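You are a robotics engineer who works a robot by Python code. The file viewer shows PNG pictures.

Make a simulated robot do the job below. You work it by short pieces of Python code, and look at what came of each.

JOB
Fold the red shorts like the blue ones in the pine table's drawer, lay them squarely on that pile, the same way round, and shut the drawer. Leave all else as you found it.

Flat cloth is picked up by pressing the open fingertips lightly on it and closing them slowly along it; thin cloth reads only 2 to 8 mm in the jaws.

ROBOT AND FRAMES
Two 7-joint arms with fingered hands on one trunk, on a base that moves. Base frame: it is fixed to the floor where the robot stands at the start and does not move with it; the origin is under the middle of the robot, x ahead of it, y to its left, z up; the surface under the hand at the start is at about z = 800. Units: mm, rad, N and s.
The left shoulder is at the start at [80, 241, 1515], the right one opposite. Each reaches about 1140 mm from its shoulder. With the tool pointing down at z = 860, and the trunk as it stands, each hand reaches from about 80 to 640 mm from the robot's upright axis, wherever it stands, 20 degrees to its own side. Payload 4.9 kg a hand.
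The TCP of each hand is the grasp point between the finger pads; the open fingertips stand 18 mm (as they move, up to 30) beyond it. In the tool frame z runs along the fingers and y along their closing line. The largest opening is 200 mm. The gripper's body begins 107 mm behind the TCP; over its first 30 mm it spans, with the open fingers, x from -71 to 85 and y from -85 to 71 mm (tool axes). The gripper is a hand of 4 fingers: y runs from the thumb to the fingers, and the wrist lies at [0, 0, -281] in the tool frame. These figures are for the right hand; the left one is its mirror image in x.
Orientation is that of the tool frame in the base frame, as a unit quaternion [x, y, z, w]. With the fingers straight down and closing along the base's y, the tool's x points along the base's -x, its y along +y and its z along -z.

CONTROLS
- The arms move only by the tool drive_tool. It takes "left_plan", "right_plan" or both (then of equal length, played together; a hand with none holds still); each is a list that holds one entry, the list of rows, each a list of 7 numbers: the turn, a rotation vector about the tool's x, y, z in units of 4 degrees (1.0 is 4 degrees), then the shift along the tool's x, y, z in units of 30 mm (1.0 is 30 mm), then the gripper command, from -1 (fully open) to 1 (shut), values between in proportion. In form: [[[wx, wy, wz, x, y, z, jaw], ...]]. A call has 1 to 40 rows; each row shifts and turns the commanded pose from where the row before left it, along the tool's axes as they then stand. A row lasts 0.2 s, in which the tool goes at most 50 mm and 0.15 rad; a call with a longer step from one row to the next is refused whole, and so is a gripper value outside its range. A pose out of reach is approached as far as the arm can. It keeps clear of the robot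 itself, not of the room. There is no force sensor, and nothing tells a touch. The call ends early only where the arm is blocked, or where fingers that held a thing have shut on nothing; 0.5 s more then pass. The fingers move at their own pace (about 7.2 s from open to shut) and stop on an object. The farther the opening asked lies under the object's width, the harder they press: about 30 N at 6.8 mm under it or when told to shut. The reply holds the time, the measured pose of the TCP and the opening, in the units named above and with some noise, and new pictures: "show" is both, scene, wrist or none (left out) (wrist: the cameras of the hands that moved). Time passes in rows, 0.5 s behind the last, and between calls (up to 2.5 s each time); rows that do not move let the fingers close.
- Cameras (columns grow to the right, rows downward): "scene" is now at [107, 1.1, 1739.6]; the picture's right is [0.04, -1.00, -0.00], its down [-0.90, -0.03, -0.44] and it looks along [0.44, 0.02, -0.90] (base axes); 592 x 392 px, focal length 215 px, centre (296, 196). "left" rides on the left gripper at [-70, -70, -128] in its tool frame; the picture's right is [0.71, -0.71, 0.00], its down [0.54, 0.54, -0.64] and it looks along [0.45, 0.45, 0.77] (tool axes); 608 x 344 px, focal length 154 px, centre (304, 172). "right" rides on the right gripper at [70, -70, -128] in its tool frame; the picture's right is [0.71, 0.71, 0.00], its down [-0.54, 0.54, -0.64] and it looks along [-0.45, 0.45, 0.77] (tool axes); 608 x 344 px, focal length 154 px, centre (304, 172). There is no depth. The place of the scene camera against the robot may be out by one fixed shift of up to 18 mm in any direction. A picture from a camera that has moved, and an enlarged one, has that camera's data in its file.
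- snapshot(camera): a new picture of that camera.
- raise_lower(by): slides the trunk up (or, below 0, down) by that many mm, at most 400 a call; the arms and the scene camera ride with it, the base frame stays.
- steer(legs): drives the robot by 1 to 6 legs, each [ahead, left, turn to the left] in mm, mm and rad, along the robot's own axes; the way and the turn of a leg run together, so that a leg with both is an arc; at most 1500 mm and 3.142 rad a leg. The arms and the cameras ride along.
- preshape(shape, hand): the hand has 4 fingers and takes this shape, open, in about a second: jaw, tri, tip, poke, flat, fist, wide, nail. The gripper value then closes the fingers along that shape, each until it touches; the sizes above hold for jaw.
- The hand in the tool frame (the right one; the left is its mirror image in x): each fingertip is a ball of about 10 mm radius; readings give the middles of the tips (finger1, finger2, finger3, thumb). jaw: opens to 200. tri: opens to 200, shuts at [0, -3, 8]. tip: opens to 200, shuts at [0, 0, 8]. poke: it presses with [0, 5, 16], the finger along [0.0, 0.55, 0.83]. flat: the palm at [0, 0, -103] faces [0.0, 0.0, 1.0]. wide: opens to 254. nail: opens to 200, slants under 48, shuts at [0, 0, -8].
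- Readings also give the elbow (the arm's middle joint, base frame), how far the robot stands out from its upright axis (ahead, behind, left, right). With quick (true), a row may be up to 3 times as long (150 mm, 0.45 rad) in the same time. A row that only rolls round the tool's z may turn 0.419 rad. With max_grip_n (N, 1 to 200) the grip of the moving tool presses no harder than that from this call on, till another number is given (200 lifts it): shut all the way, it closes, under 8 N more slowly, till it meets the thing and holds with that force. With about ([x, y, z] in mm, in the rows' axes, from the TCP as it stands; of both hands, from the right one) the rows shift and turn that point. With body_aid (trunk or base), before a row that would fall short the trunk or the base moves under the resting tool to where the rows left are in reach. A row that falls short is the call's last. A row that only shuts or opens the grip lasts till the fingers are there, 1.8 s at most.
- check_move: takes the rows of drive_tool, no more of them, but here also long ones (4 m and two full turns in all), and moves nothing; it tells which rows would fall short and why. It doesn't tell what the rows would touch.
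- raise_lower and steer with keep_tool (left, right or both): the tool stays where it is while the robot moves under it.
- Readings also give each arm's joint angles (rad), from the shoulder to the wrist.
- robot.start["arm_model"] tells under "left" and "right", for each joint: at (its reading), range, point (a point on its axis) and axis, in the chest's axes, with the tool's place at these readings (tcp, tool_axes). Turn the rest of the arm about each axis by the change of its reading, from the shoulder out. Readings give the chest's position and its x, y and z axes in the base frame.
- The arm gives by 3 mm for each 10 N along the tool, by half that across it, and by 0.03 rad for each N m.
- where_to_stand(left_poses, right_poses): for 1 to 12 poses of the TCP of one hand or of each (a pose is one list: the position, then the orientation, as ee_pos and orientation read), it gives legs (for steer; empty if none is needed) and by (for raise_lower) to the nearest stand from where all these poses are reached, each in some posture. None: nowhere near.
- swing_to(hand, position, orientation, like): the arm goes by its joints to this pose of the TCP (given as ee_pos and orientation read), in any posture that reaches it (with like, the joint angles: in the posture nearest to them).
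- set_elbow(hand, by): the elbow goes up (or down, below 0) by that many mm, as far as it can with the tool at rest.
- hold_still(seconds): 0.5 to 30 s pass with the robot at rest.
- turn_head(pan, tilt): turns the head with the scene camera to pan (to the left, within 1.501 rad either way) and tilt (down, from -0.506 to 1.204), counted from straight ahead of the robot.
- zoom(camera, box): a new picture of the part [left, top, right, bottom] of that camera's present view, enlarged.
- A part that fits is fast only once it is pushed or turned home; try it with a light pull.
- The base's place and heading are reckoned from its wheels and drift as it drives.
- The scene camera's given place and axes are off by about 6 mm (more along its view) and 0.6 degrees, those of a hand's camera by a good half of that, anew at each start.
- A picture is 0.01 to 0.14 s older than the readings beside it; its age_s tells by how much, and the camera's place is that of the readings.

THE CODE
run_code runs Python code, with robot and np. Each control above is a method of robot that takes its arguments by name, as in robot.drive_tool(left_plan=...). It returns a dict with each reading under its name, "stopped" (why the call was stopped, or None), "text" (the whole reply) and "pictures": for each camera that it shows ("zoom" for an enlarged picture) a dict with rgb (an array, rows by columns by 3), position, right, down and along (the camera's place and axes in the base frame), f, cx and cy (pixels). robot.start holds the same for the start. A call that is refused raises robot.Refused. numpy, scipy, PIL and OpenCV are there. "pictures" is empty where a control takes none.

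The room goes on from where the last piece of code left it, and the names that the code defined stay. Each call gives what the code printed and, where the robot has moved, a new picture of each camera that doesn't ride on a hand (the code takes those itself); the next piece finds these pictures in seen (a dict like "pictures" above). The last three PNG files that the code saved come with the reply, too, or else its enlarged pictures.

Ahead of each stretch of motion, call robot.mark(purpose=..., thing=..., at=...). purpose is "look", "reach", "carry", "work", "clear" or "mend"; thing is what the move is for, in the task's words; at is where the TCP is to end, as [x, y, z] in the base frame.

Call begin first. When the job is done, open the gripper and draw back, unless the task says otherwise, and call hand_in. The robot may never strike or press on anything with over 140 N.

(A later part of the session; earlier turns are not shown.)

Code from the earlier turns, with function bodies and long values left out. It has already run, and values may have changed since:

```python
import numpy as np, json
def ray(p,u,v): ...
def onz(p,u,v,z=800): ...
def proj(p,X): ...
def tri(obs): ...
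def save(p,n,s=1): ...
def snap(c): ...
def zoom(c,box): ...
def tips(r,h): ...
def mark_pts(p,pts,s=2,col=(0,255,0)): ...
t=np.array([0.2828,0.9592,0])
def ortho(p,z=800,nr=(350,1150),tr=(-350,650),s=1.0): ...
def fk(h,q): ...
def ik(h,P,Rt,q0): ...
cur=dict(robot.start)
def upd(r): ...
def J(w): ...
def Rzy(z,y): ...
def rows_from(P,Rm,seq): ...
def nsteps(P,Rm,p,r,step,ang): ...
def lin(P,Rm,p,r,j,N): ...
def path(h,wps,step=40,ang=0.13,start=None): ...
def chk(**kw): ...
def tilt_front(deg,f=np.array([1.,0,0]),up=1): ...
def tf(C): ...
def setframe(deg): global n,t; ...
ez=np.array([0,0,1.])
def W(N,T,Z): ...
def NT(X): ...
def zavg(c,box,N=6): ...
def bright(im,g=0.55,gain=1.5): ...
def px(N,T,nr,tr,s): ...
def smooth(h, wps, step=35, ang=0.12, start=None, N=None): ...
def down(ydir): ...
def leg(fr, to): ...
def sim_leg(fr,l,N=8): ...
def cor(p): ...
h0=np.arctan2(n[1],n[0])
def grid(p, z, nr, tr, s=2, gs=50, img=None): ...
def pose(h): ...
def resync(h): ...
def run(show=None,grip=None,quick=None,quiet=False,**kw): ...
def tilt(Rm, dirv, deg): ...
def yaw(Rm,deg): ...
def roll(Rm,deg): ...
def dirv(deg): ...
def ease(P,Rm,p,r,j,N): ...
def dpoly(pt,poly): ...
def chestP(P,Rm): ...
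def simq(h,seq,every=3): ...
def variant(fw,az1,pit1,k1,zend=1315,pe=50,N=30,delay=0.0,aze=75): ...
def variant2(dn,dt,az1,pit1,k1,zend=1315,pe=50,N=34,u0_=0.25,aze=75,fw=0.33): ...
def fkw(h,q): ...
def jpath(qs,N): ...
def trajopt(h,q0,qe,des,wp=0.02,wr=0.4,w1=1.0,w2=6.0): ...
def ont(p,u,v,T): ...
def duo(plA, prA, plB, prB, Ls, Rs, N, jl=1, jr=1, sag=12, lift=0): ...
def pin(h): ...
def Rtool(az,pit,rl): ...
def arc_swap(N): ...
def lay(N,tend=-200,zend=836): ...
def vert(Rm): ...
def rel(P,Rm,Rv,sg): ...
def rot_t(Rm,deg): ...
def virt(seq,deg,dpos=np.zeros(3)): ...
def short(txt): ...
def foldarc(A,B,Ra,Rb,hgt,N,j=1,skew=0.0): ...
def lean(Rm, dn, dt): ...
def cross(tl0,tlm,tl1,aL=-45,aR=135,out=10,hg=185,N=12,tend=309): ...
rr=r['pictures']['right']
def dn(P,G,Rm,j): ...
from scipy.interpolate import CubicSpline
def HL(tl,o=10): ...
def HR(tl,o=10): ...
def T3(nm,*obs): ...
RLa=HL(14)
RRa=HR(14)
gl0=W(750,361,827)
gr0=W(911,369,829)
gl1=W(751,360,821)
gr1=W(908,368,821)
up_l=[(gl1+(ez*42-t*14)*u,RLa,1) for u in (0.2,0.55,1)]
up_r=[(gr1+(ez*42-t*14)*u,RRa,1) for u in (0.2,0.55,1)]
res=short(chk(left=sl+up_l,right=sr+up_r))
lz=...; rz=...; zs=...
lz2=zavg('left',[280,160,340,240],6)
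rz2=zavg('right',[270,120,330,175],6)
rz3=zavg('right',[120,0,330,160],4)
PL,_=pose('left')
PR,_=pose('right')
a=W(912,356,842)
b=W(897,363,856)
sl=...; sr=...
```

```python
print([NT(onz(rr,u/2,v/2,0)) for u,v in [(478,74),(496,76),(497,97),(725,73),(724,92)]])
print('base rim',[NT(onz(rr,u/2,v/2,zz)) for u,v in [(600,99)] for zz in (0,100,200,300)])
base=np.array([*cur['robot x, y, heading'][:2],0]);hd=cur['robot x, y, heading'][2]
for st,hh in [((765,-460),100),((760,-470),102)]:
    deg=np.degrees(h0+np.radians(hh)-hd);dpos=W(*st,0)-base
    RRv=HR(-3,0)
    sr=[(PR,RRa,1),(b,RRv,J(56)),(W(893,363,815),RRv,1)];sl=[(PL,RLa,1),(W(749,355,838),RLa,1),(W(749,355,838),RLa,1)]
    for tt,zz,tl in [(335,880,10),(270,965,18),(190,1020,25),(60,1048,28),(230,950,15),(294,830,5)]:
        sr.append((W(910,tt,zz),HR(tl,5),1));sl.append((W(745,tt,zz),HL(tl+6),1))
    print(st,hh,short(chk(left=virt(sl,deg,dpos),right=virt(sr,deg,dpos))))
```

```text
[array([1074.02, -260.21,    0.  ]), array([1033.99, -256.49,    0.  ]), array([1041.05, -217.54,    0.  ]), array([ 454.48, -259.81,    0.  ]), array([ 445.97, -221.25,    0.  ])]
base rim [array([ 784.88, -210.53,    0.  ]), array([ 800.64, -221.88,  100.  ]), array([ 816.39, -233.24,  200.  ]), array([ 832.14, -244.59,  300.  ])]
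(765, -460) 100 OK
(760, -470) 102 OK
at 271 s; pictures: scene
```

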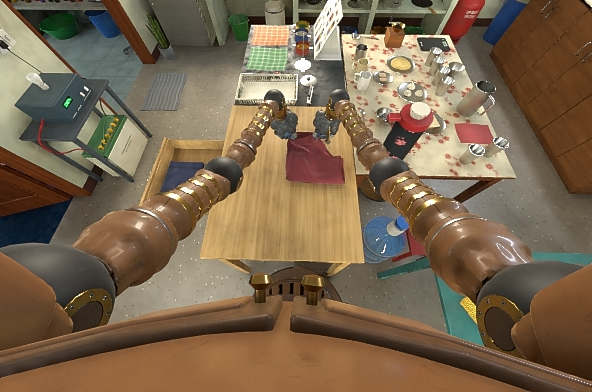

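```python
to=[*W(760,-470,0)[:2],h0+np.radians(102)]
lg=leg(cur['robot x, y, heading'],to);print(lg)
robot.mark(purpose='mend',thing='red shorts (lower waist corner missed)',at=[float(v) for v in W(893,363,818)])
r=upd(robot.steer(legs=[lg],keep_tool='both'))
print(r['stopped']);print(r['text'].split('head pan, tilt')[1])
resync('left');resync('right')
print(NT(np.array([*cur['robot x, y, heading'][:2],0])),np.degrees(cur['robot x, y, heading'][2]-h0))
PL,RLc=pose('left');PR,RRc=pose('right');print(NT(PL),NT(PR),cur['left_gripper_width'],cur['right_gripper_width'])
RRv=HR(-2,0)
sr=lin(PR,RRc,a,RRa,1,2)+[(a,RRa,J(30))]+lin(a,RRa,b+ez*10,RRv,J(56),4)
sl=lin(PL,RLc,W(749,355,838),RLa,1,2);sl+=[sl[-1]]*(len(sr)-len(sl))
res=short(chk(left=sl,right=sr));print(res)
if res=='OK' and not r['stopped']:
    r=run(left=sl,right=sr,grip=20,show='wrist')
    lz=zavg('left',[215,100,395,240],4);save(bright(lz['rgb'],0.55,1),'a.png',2)
    rz=zavg('right',[230,60,470,200],4);save(bright(rz['rgb'],0.55,1),'b.png',2)
    zs=cor(zavg('scene',[295,120,395,205],6));save(bright(zs['rgb'],0.55,1),'c.png',2)
```

```text
[65.64080406252415, 36.10035040889131, 0.21352986419518016]
None
: [0.037, 1.115]
[ 761.47 -473.35    0.  ] 101.05290854569178
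[757.15 343.16 863.4 ] [913.91 346.54 865.3 ] 1.1 0.0
OK
left NT [747.9  354.97 837.4 ] err [-1.1  -0.03 -0.6 ] rot err 0.006 w 1.1 q [-0.34, 0.836, -0.405, 0.536, 0.394, -1.051, -2.035]
right NT [895.51 364.34 865.3 ] err [-1.49  1.34 -0.7 ] rot err 0.006 w 55.6 q [0.328, 0.705, -0.545, 0.923, 0.347, -1.581, -0.483]
t 276.6 rows 7
at 277 s; pictures: scene, a.png, b.png, c.png
```

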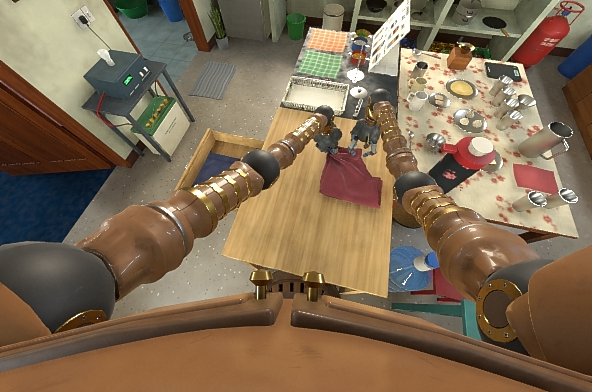

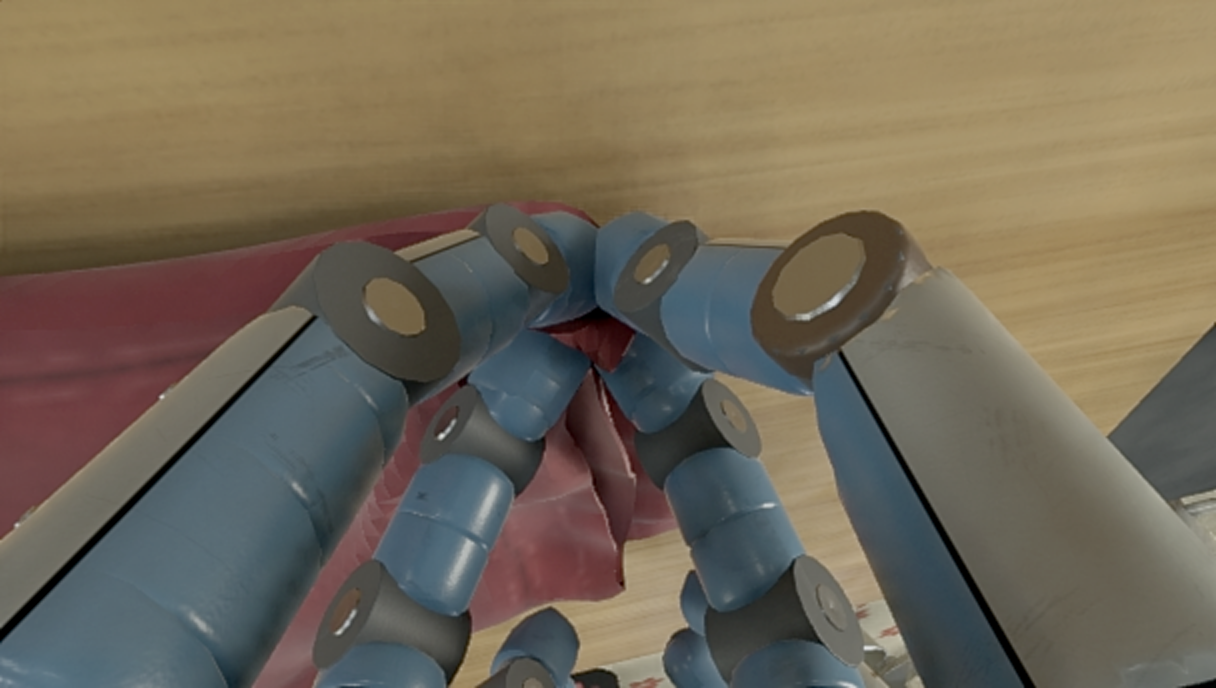

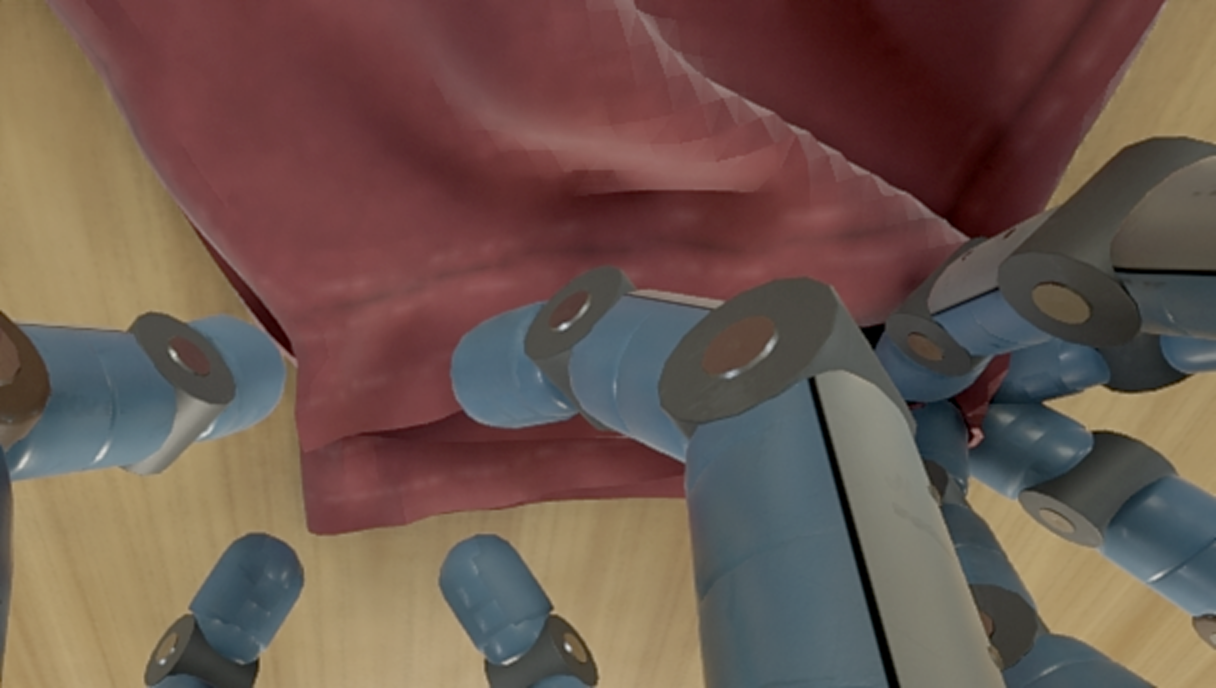

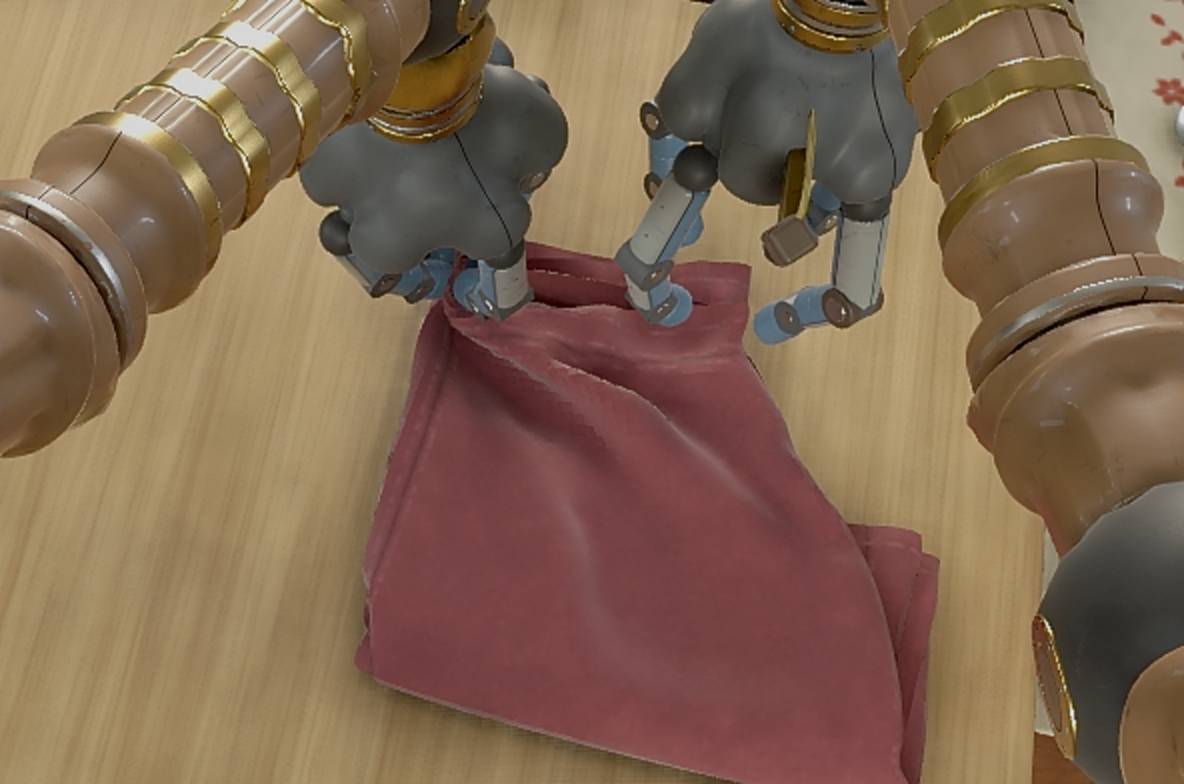

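```python
def T3(nm,*obs):
    X,e=tri([(p,u/2,v/2) for p,u,v in obs]);print(nm,NT(X),[[float(y) for y in x] for x in e]);return X
T3('upper corner',(lz,622,590),(rz,300,452))
T3('lower corner',(rz,310,532),(zs,751,266))
T3('lower corner L',(rz,310,532),(lz,682,525))
for zz in (805,812,820):
    print(zz,[NT(onz(rz,u/2,v/2,zz))[:2] for u,v in [(310,532),(420,520),(520,503),(295,365),(200,232)]])
```

```text
upper corner [915.87 368.7  830.09] [[0.1, 0.1], [-0.0, -0.2]]
lower corner [908.8  376.47 856.93] [[6.1, 3.9], [2.1, 2.1]]
lower corner L [916.71 403.61 810.75] [[0.5, -6.7], [4.6, 2.0]]
805 [array([918.05, 412.98]), array([883.3 , 408.28]), array([852.73, 401.82]), array([918.63, 356.53]), array([939.18, 322.08])]
812 [array([917.17, 407.76]), array([883.69, 403.23]), array([854.24, 397.  ]), array([917.73, 353.37]), array([937.53, 320.17])]
820 [array([916.17, 401.79]), array([884.14, 397.45]), array([855.96, 391.5 ]), array([916.7 , 349.75]), array([935.64, 317.99])]
at 277 s; pictures: none, as the robot has not moved
```

```python
gr0=W(889,357,817);gr1=W(883,358,816.5)
PR,RRc=pose('right');PL,RLc=pose('left')
sr=dn(PR,gr0,RRv,J(62))+lin(gr0,RRv,gr1,RRv,1,9)+[(gr1,RRv,1)]*3
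robot.mark(purpose='mend',thing='red shorts (lower waist corner missed)',at=[float(v) for v in gr1])
r=run(right=sr,grip=20)
print(r['right_fingertips'])
ul=W(747,346,864);ur=W(893,346,862)
sl=[(PL+(ul-PL)*u,RLc,1) for u in (0.1,0.5,1)];sr=[(gr1+(ur-gr1)*u,RRv,1) for u in (0.2,0.55,1)]
r=run(left=sl,right=sr,grip=20,show='wrist')
print(r['right_fingertips'])
lz=zavg('left',[215,100,395,240],4);save(bright(lz['rgb'],0.55,1),'a.png',2)
rz=zavg('right',[230,60,470,200],4);save(bright(rz['rgb'],0.55,1),'b.png',2)
zs=cor(zavg('scene',[295,120,395,205],6));save(bright(zs['rgb'],0.55,1),'c.png',2)
```

```text
right NT [881.82 360.89 820.1 ] err [-1.18  2.89  3.6 ] rot err 0.005 w 27.9 q [0.271, 0.723, -0.536, 0.77, 0.354, -1.456, -0.487]
t 282.9 rows 16
[[27.7, -0.8, 6.6], [4.4, 19.2, 5.5], [4.9, -2.3, 6.2], [-0.2, -21.3, 5.2]]
left NT [746.67 345.29 864.9 ] err [-0.33 -0.71  0.9 ] rot err 0.005 w 1.1 q [-0.293, 0.761, -0.419, 0.754, 0.361, -1.18, -1.993]
right NT [890.68 347.28 861.6 ] err [-2.32  1.28 -0.4 ] rot err 0.006 w 27.7 q [0.339, 0.653, -0.541, 1.002, 0.325, -1.607, -0.473]
t 284.0 rows 3
[[26.6, 0.0, 5.6], [4.4, 19.2, 5.5], [5.6, -1.0, 6.4], [-0.2, -21.3, 5.2]]
at 294 s; pictures: scene, a.png, b.png, c.png
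```

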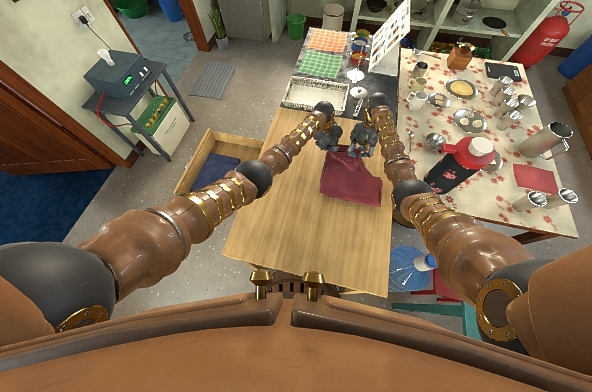

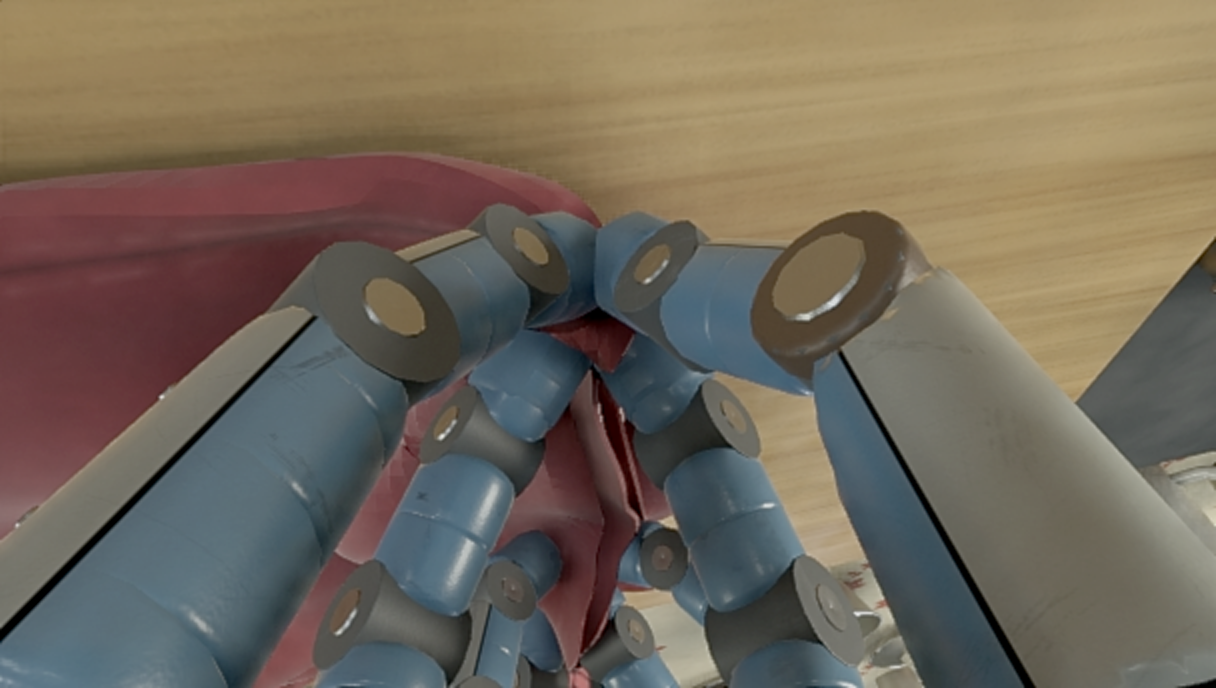

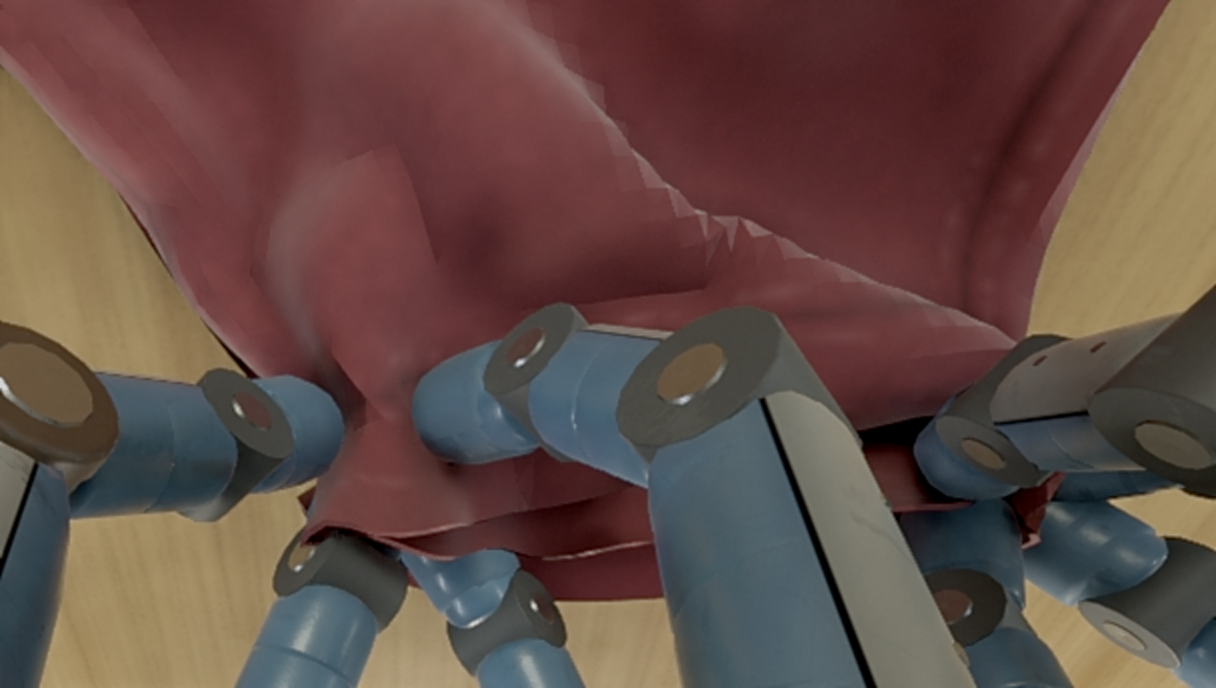

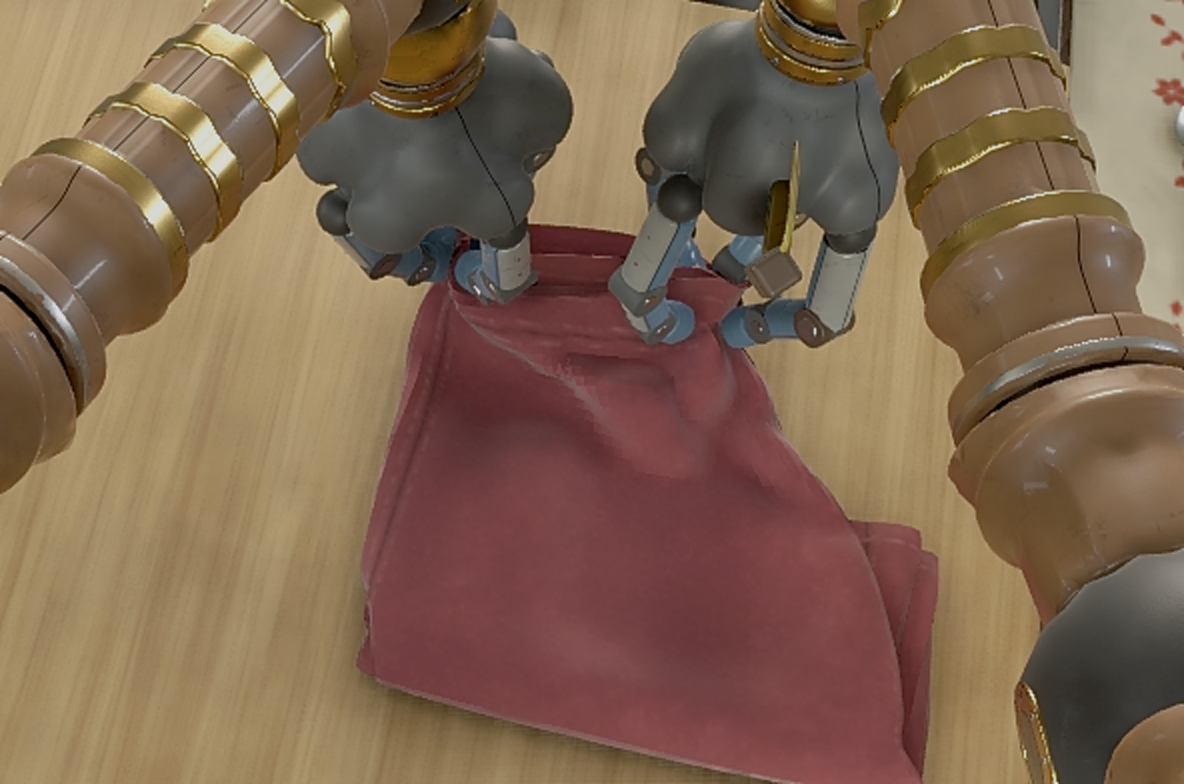

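```python
for zz in (805,820,835,850):
    print(zz,'rz',[NT(onz(rz,u/2,v/2,zz))[:2] for u,v in [(525,597),(655,598),(302,497)]],'zs',[NT(onz(zs,u/2,v/2,zz))[:2] for u,v in [(535,225),(630,235)]],'lz',[NT(onz(lz,u/2,v/2,zz))[:2] for u,v in [(635,590),(665,505)]])
lz2=zavg('left',[285,170,345,245],6);save(bright(lz2['rgb'],0.5,1),'a.png',2)
rz2=zavg('right',[275,145,375,200],6);save(bright(rz2['rgb'],0.5,1),'b.png',2)
zs2=cor(zavg('scene',[335,135,368,160],8));save(bright(zs2['rgb'],0.5,1),'c.png',1.5)
```

```text
805 rz [array([842.54, 420.14]), array([799.27, 420.58]), array([914.01, 380.07])] zs [array([788.97, 423.5 ]), array([844.35, 429.21])] lz [array([1052.7 ,  387.26]), array([955.29, 396.52])]
820 rz [array([846.27, 406.8 ]), array([806.46, 407.2 ]), array([912.03, 369.92])] zs [array([788.23, 410.71]), array([842.71, 416.33])] lz [array([1014.17,  380.81]), array([925.59, 389.23])]
835 rz [array([850.01, 393.45]), array([813.65, 393.82]), array([910.06, 359.78])] zs [array([787.48, 397.91]), array([841.08, 403.44])] lz [array([975.64, 374.35]), array([895.9 , 381.93])]
850 rz [array([853.74, 380.1 ]), array([820.83, 380.44]), array([908.09, 349.63])] zs [array([786.74, 385.12]), array([839.44, 390.55])] lz [array([937.11, 367.89]), array([866.2 , 374.63])]
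at 298 s; pictures: a.png, b.png, c.png
```

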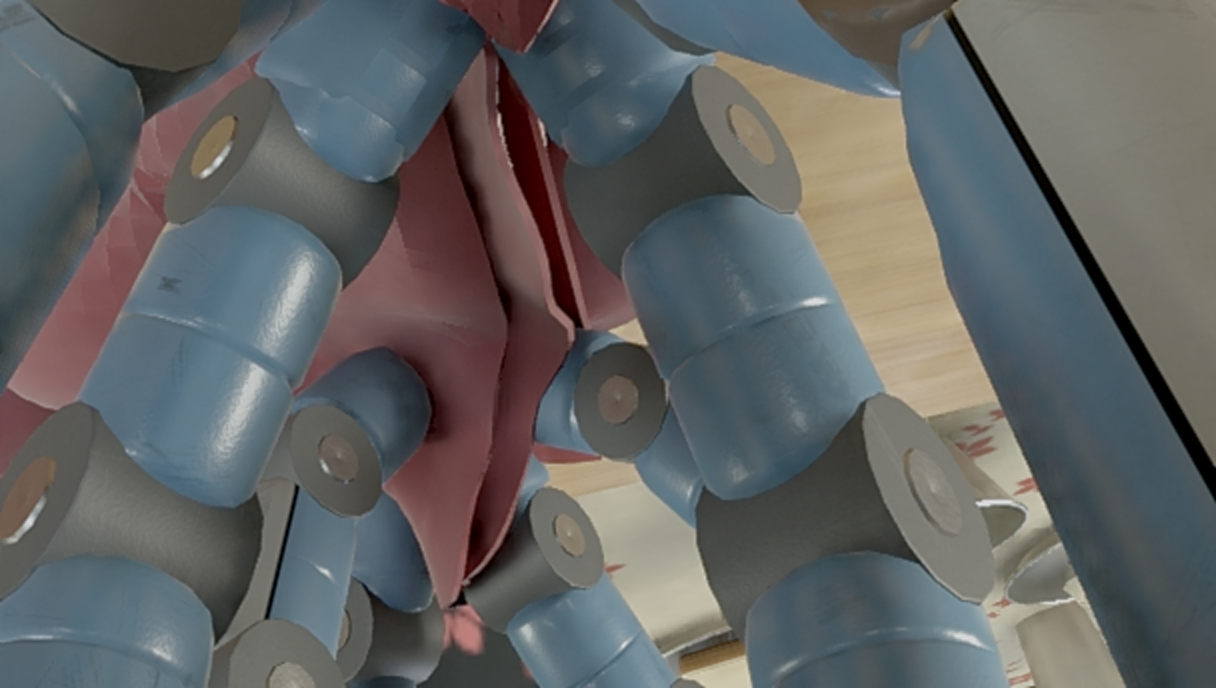

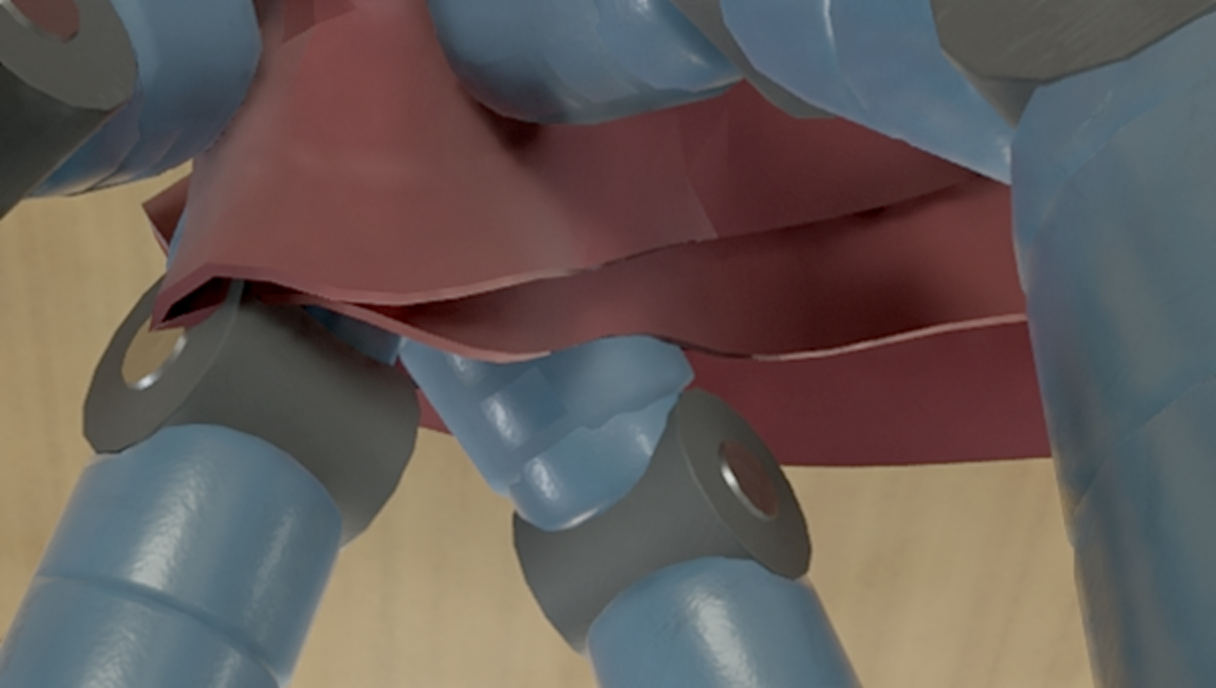

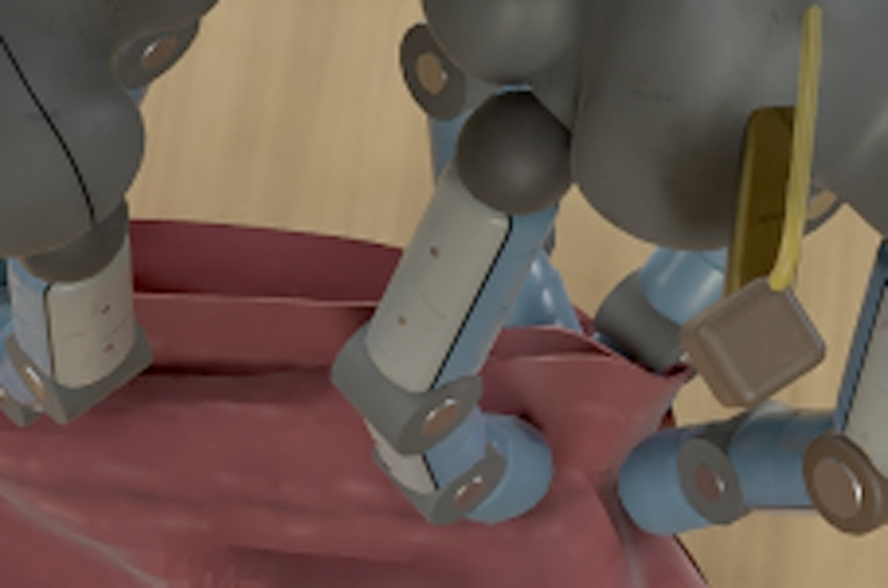

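```python
def arcseq(keys,N,easein=True):
    K=np.array(keys,float);ds=np.r_[0,np.cumsum(np.hypot(np.diff(K[:,0]),np.diff(K[:,1])))];cs=CubicSpline(ds,K)
    us=np.arange(1,N+1)/N;ss=0.55*us+0.45*us*us*(3-2*us)
    return cs(ss*ds[-1])
# t, z, tilt left, tilt right, out right, nL, nR
K=arcseq([(346,863,14,-2,0,747,893),(285,945,20,8,2,746,895),(190,1015,26,19,4,745,896),(55,1046,30,27,5,745,896)],12)
sl=[(W(k[5],k[0],k[1]),HL(k[2]),1) for k in K];sr=[(W(k[6],k[0]+2,k[1]),HR(k[3],k[4]),1) for k in K]
res=short(chk(left=sl,right=sr));print(res)
if res=='OK':
    robot.mark(purpose='mend',thing='red shorts (cross fold too deep)',at=[float(v) for v in W(896,296,832)])
    r=run(left=sl,right=sr,grip=20,show='wrist')
    save(r['pictures']['left'],'l.png',2);save(r['pictures']['right'],'r.png',2)
    zs=cor(zavg('scene',[285,110,405,230],6));save(bright(zs['rgb'],0.55,1),'c.png',2)
```

```text
OK
left NT [ 743.32   52.21 1047.  ] err [-1.68 -2.79  1.  ] rot err 0.002 w 1.1 q [-0.133, 0.024, -0.567, 2.208, -0.094, -1.693, -1.888]
right NT [ 892.76   56.59 1045.7 ] err [-3.24 -0.41 -0.3 ] rot err 0.004 w 27.7 q [0.628, -0.293, -0.565, 2.482, -0.112, -1.751, -0.752]
t 300.5 rows 12
at 301 s; pictures: scene, l.png, r.png, c.png
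```

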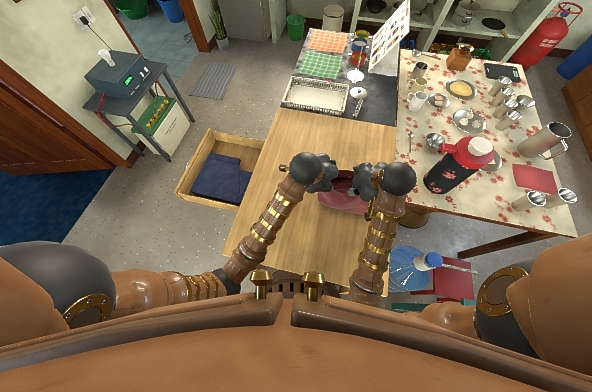

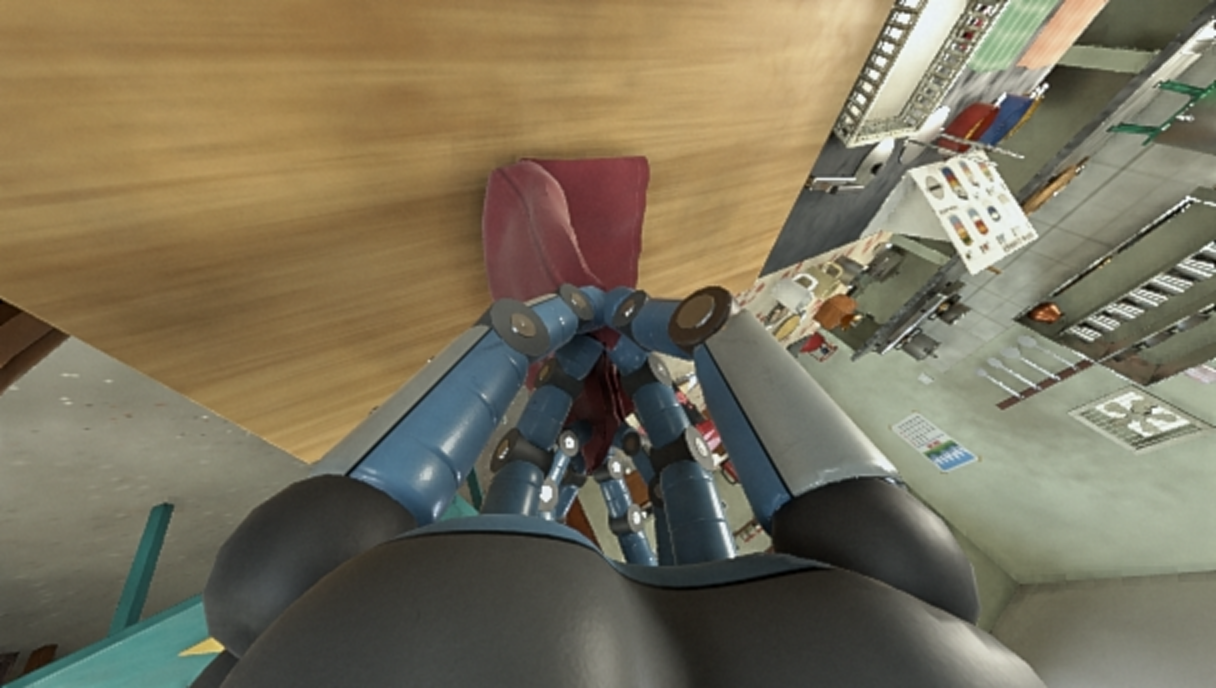

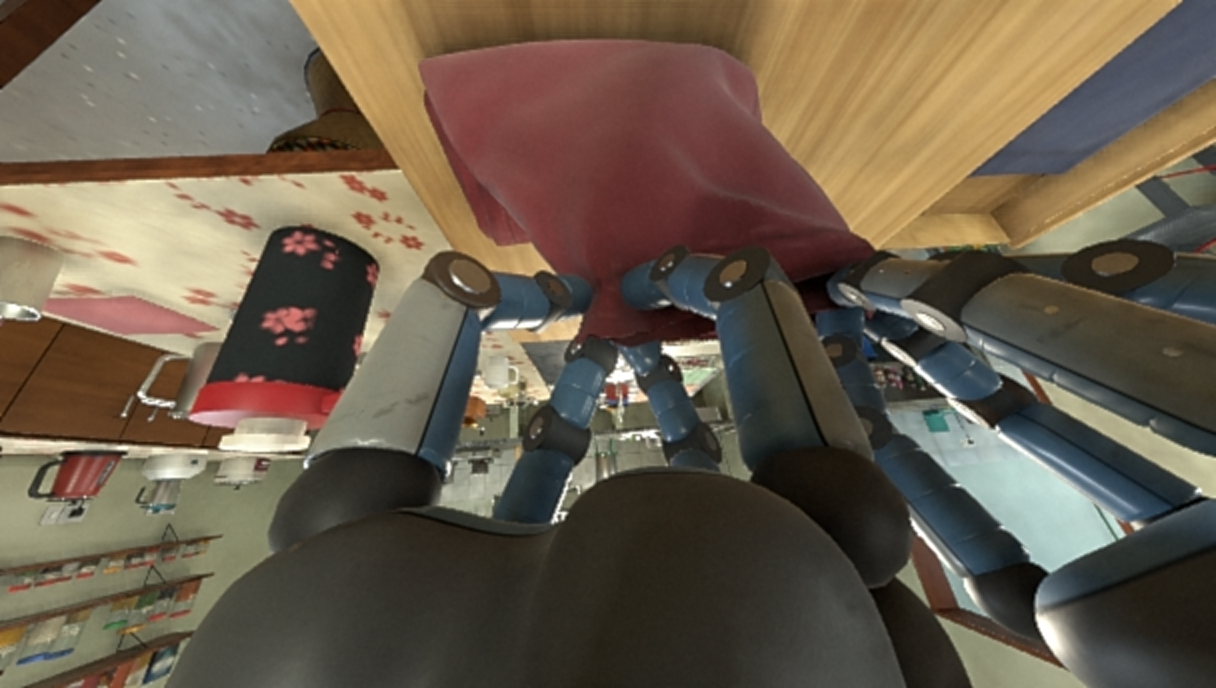

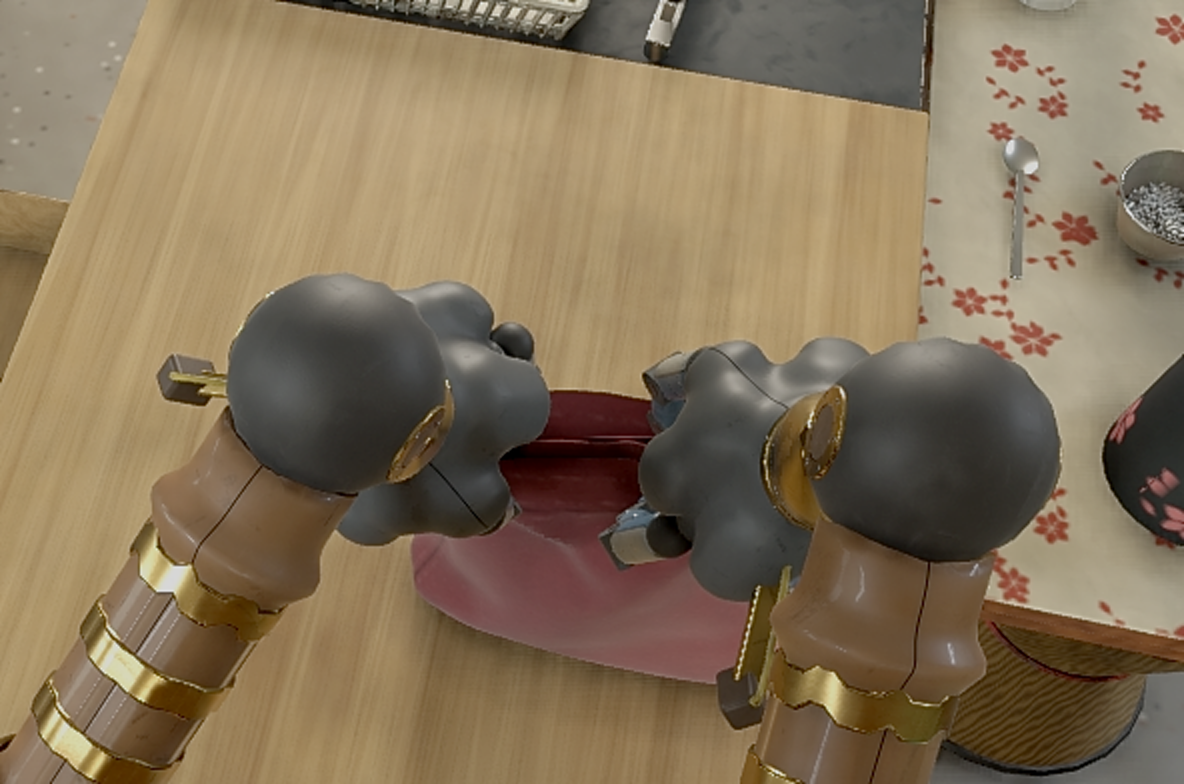

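```python
l=r['pictures']['left'];rr=r['pictures']['right']
print('hem inner',NT(onz(l,647/2,157/2,808)),NT(onz(l,638/2,280/2,808)),'bulge',NT(onz(l,483/2,230/2,830)),NT(onz(rr,600/2,40/2,825)),NT(onz(rr,420/2,62/2,820)),NT(onz(zs,600/2,665/2,820)))
K=arcseq([(55,1046,30,27,5,745,896),(150,1008,26,20,4,744,896),(232,935,20,10,2,743,897),(276,872,15,2,0,742,897),(291,840,13,-2,0,742,897)],13)
sl=[(W(k[5],k[0],k[1]),HL(k[2]),1) for k in K];sr=[(W(k[6],k[0]+3,k[1]-2*(i+1)/13),HR(k[3],k[4]),1) for i,k in enumerate(K)]
res=short(chk(left=sl,right=sr));print(res)
if res=='OK':
    robot.mark(purpose='work',thing='red shorts (cross fold)',at=[float(v) for v in sr[-1][0]])
    r=run(left=sl,right=sr,grip=20,show='wrist')
    save(r['pictures']['left'],'l.png',2);save(r['pictures']['right'],'r.png',2)
    z=cor(zavg('scene',[285,120,405,235],8))
    save(grid(z,815,(650,1120),(-50,450),s=1.8,img=bright(z['rgb'],0.7,1.0)),'g.png')
```

```text
hem inner [754.58 243.08 808.  ] [941.15 255.98 808.  ] bulge [789.2   32.49 830.  ] [880.29  29.73 825.  ] [1015.19   42.62  820.  ] [879.37  33.05 820.  ]
OK
left NT [742.64 289.06 840.8 ] err [ 0.64 -1.94  0.8 ] rot err 0.003 w 1.1 q [-0.229, 0.604, -0.469, 0.986, 0.328, -1.257, -1.951]
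right NT [893.43 294.17 837.5 ] err [-3.57  0.17 -0.5 ] rot err 0.005 w 27.5 q [0.419, 0.518, -0.595, 1.175, 0.295, -1.646, -0.463]
t 304.4 rows 13
at 304 s; pictures: scene, l.png, r.png, g.png
```

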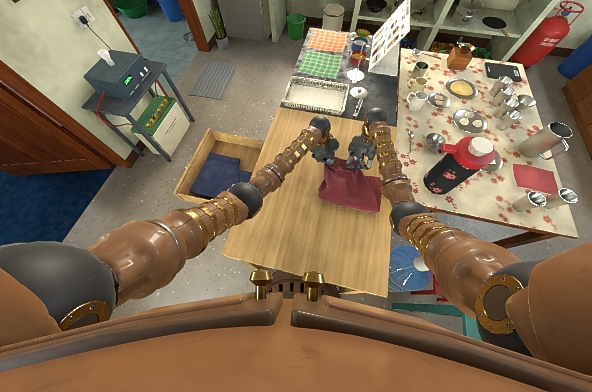

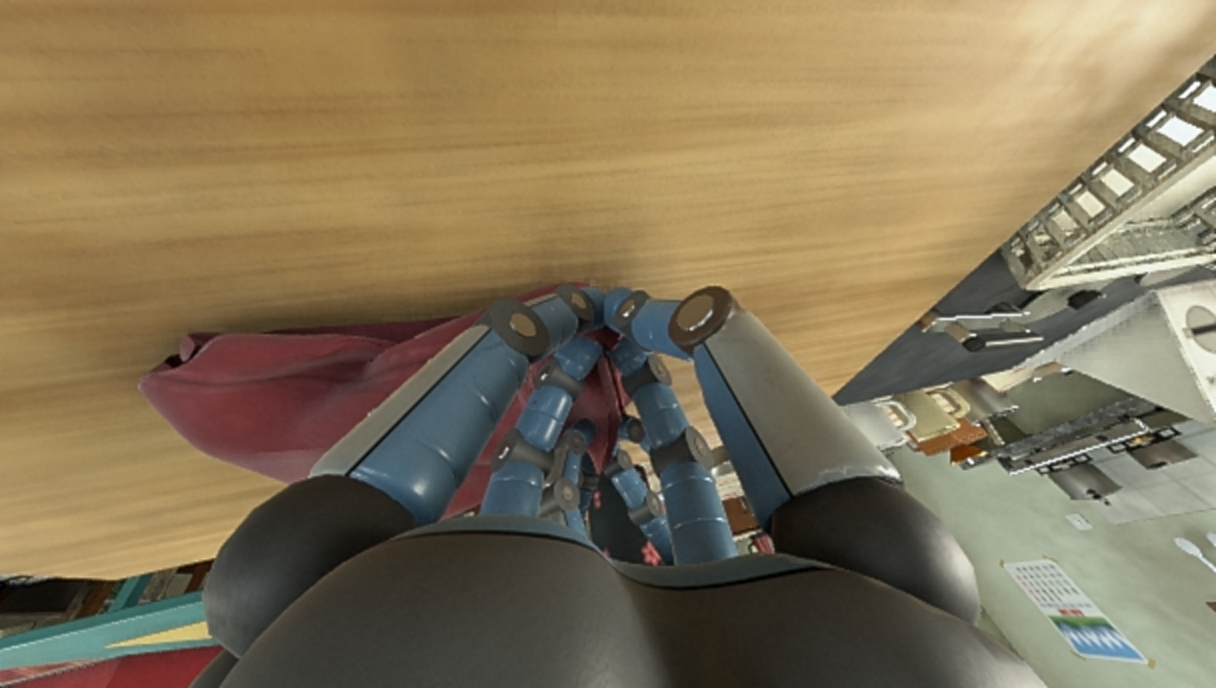

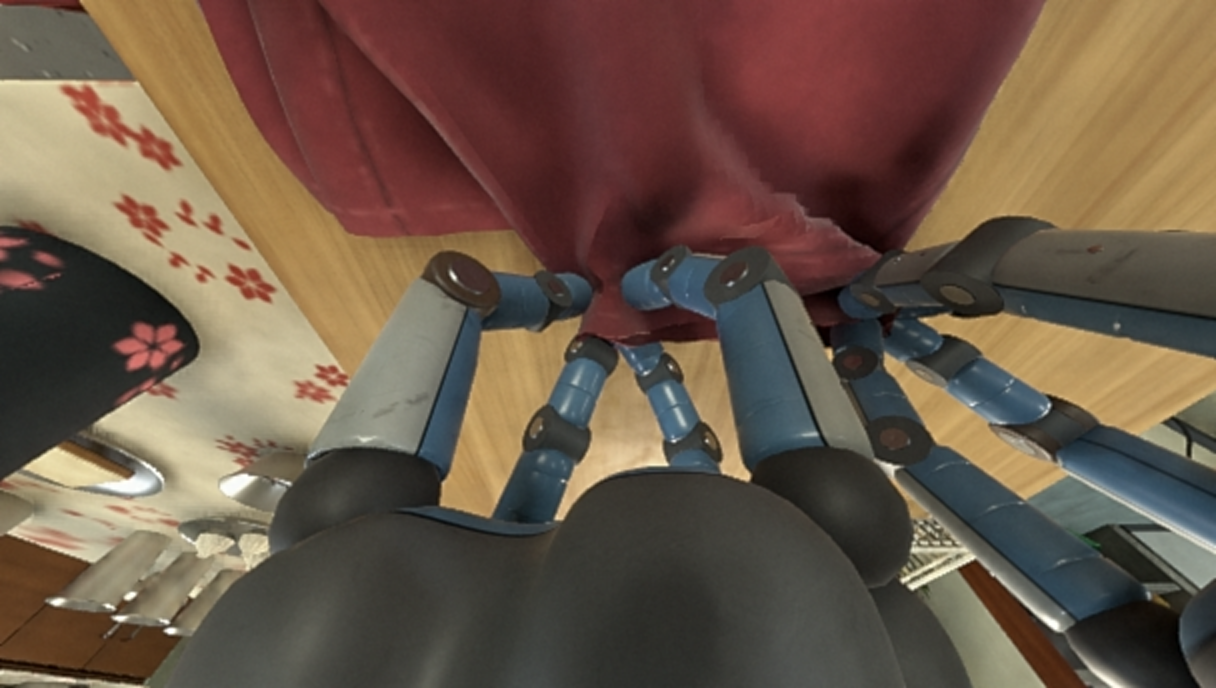

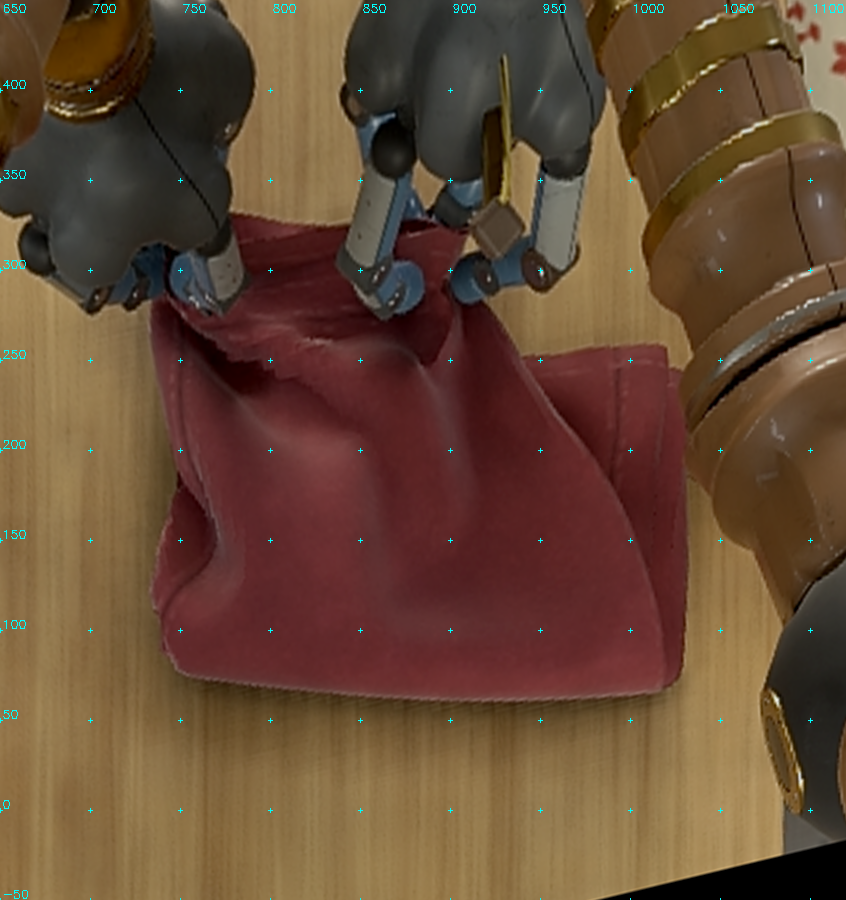

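```python
sl=[(W(741,297,838),HL(13),1),(W(740,302,836),HL(13),1),(W(740,302,836),HL(13),J(32))]
sr=[(W(899,296,837),HR(-2,0),1),(W(901,299,835),HR(-2,0),1),(W(901,299,835),HR(-2,0),J(50))]
for dt,zz,tl in [(10,839,0),(22,841,2),(34,843,4),(42,855,6),(42,882,7),(30,915,7)]:
    sl.append((W(741,302+dt,zz+1),HL(13+tl),J(46)));sr.append((W(904,299+dt,zz),HR(-2+1.5*tl,tl),J(52)))
res=short(chk(left=sl,right=sr));print(res)
if res=='OK':
    robot.mark(purpose='clear',thing='red shorts (waistband)',at=[float(v) for v in sr[-1][0]])
    r=run(left=sl,right=sr,grip=20,show='wrist')
    save(r['pictures']['left'],'l.png',2);save(r['pictures']['right'],'r.png',2)
    z=cor(zavg('scene',[285,120,405,235],8))
    save(grid(z,815,(650,1120),(-50,450),s=1.8,img=bright(z['rgb'],0.7,1.0)),'g.png')
```

```text
OK
left NT [740.35 331.44 916.4 ] err [-0.65 -0.56  0.4 ] rot err 0.003 w 47.3 q [-0.202, 0.628, -0.478, 1.11, 0.284, -1.292, -1.927]
right NT [902.18 330.2  914.6 ] err [-1.82  1.2  -0.4 ] rot err 0.004 w 51.5 q [0.494, 0.473, -0.543, 1.408, 0.323, -1.639, -0.518]
t 307.9 rows 9
at 308 s; pictures: scene, l.png, r.png, g.png
```

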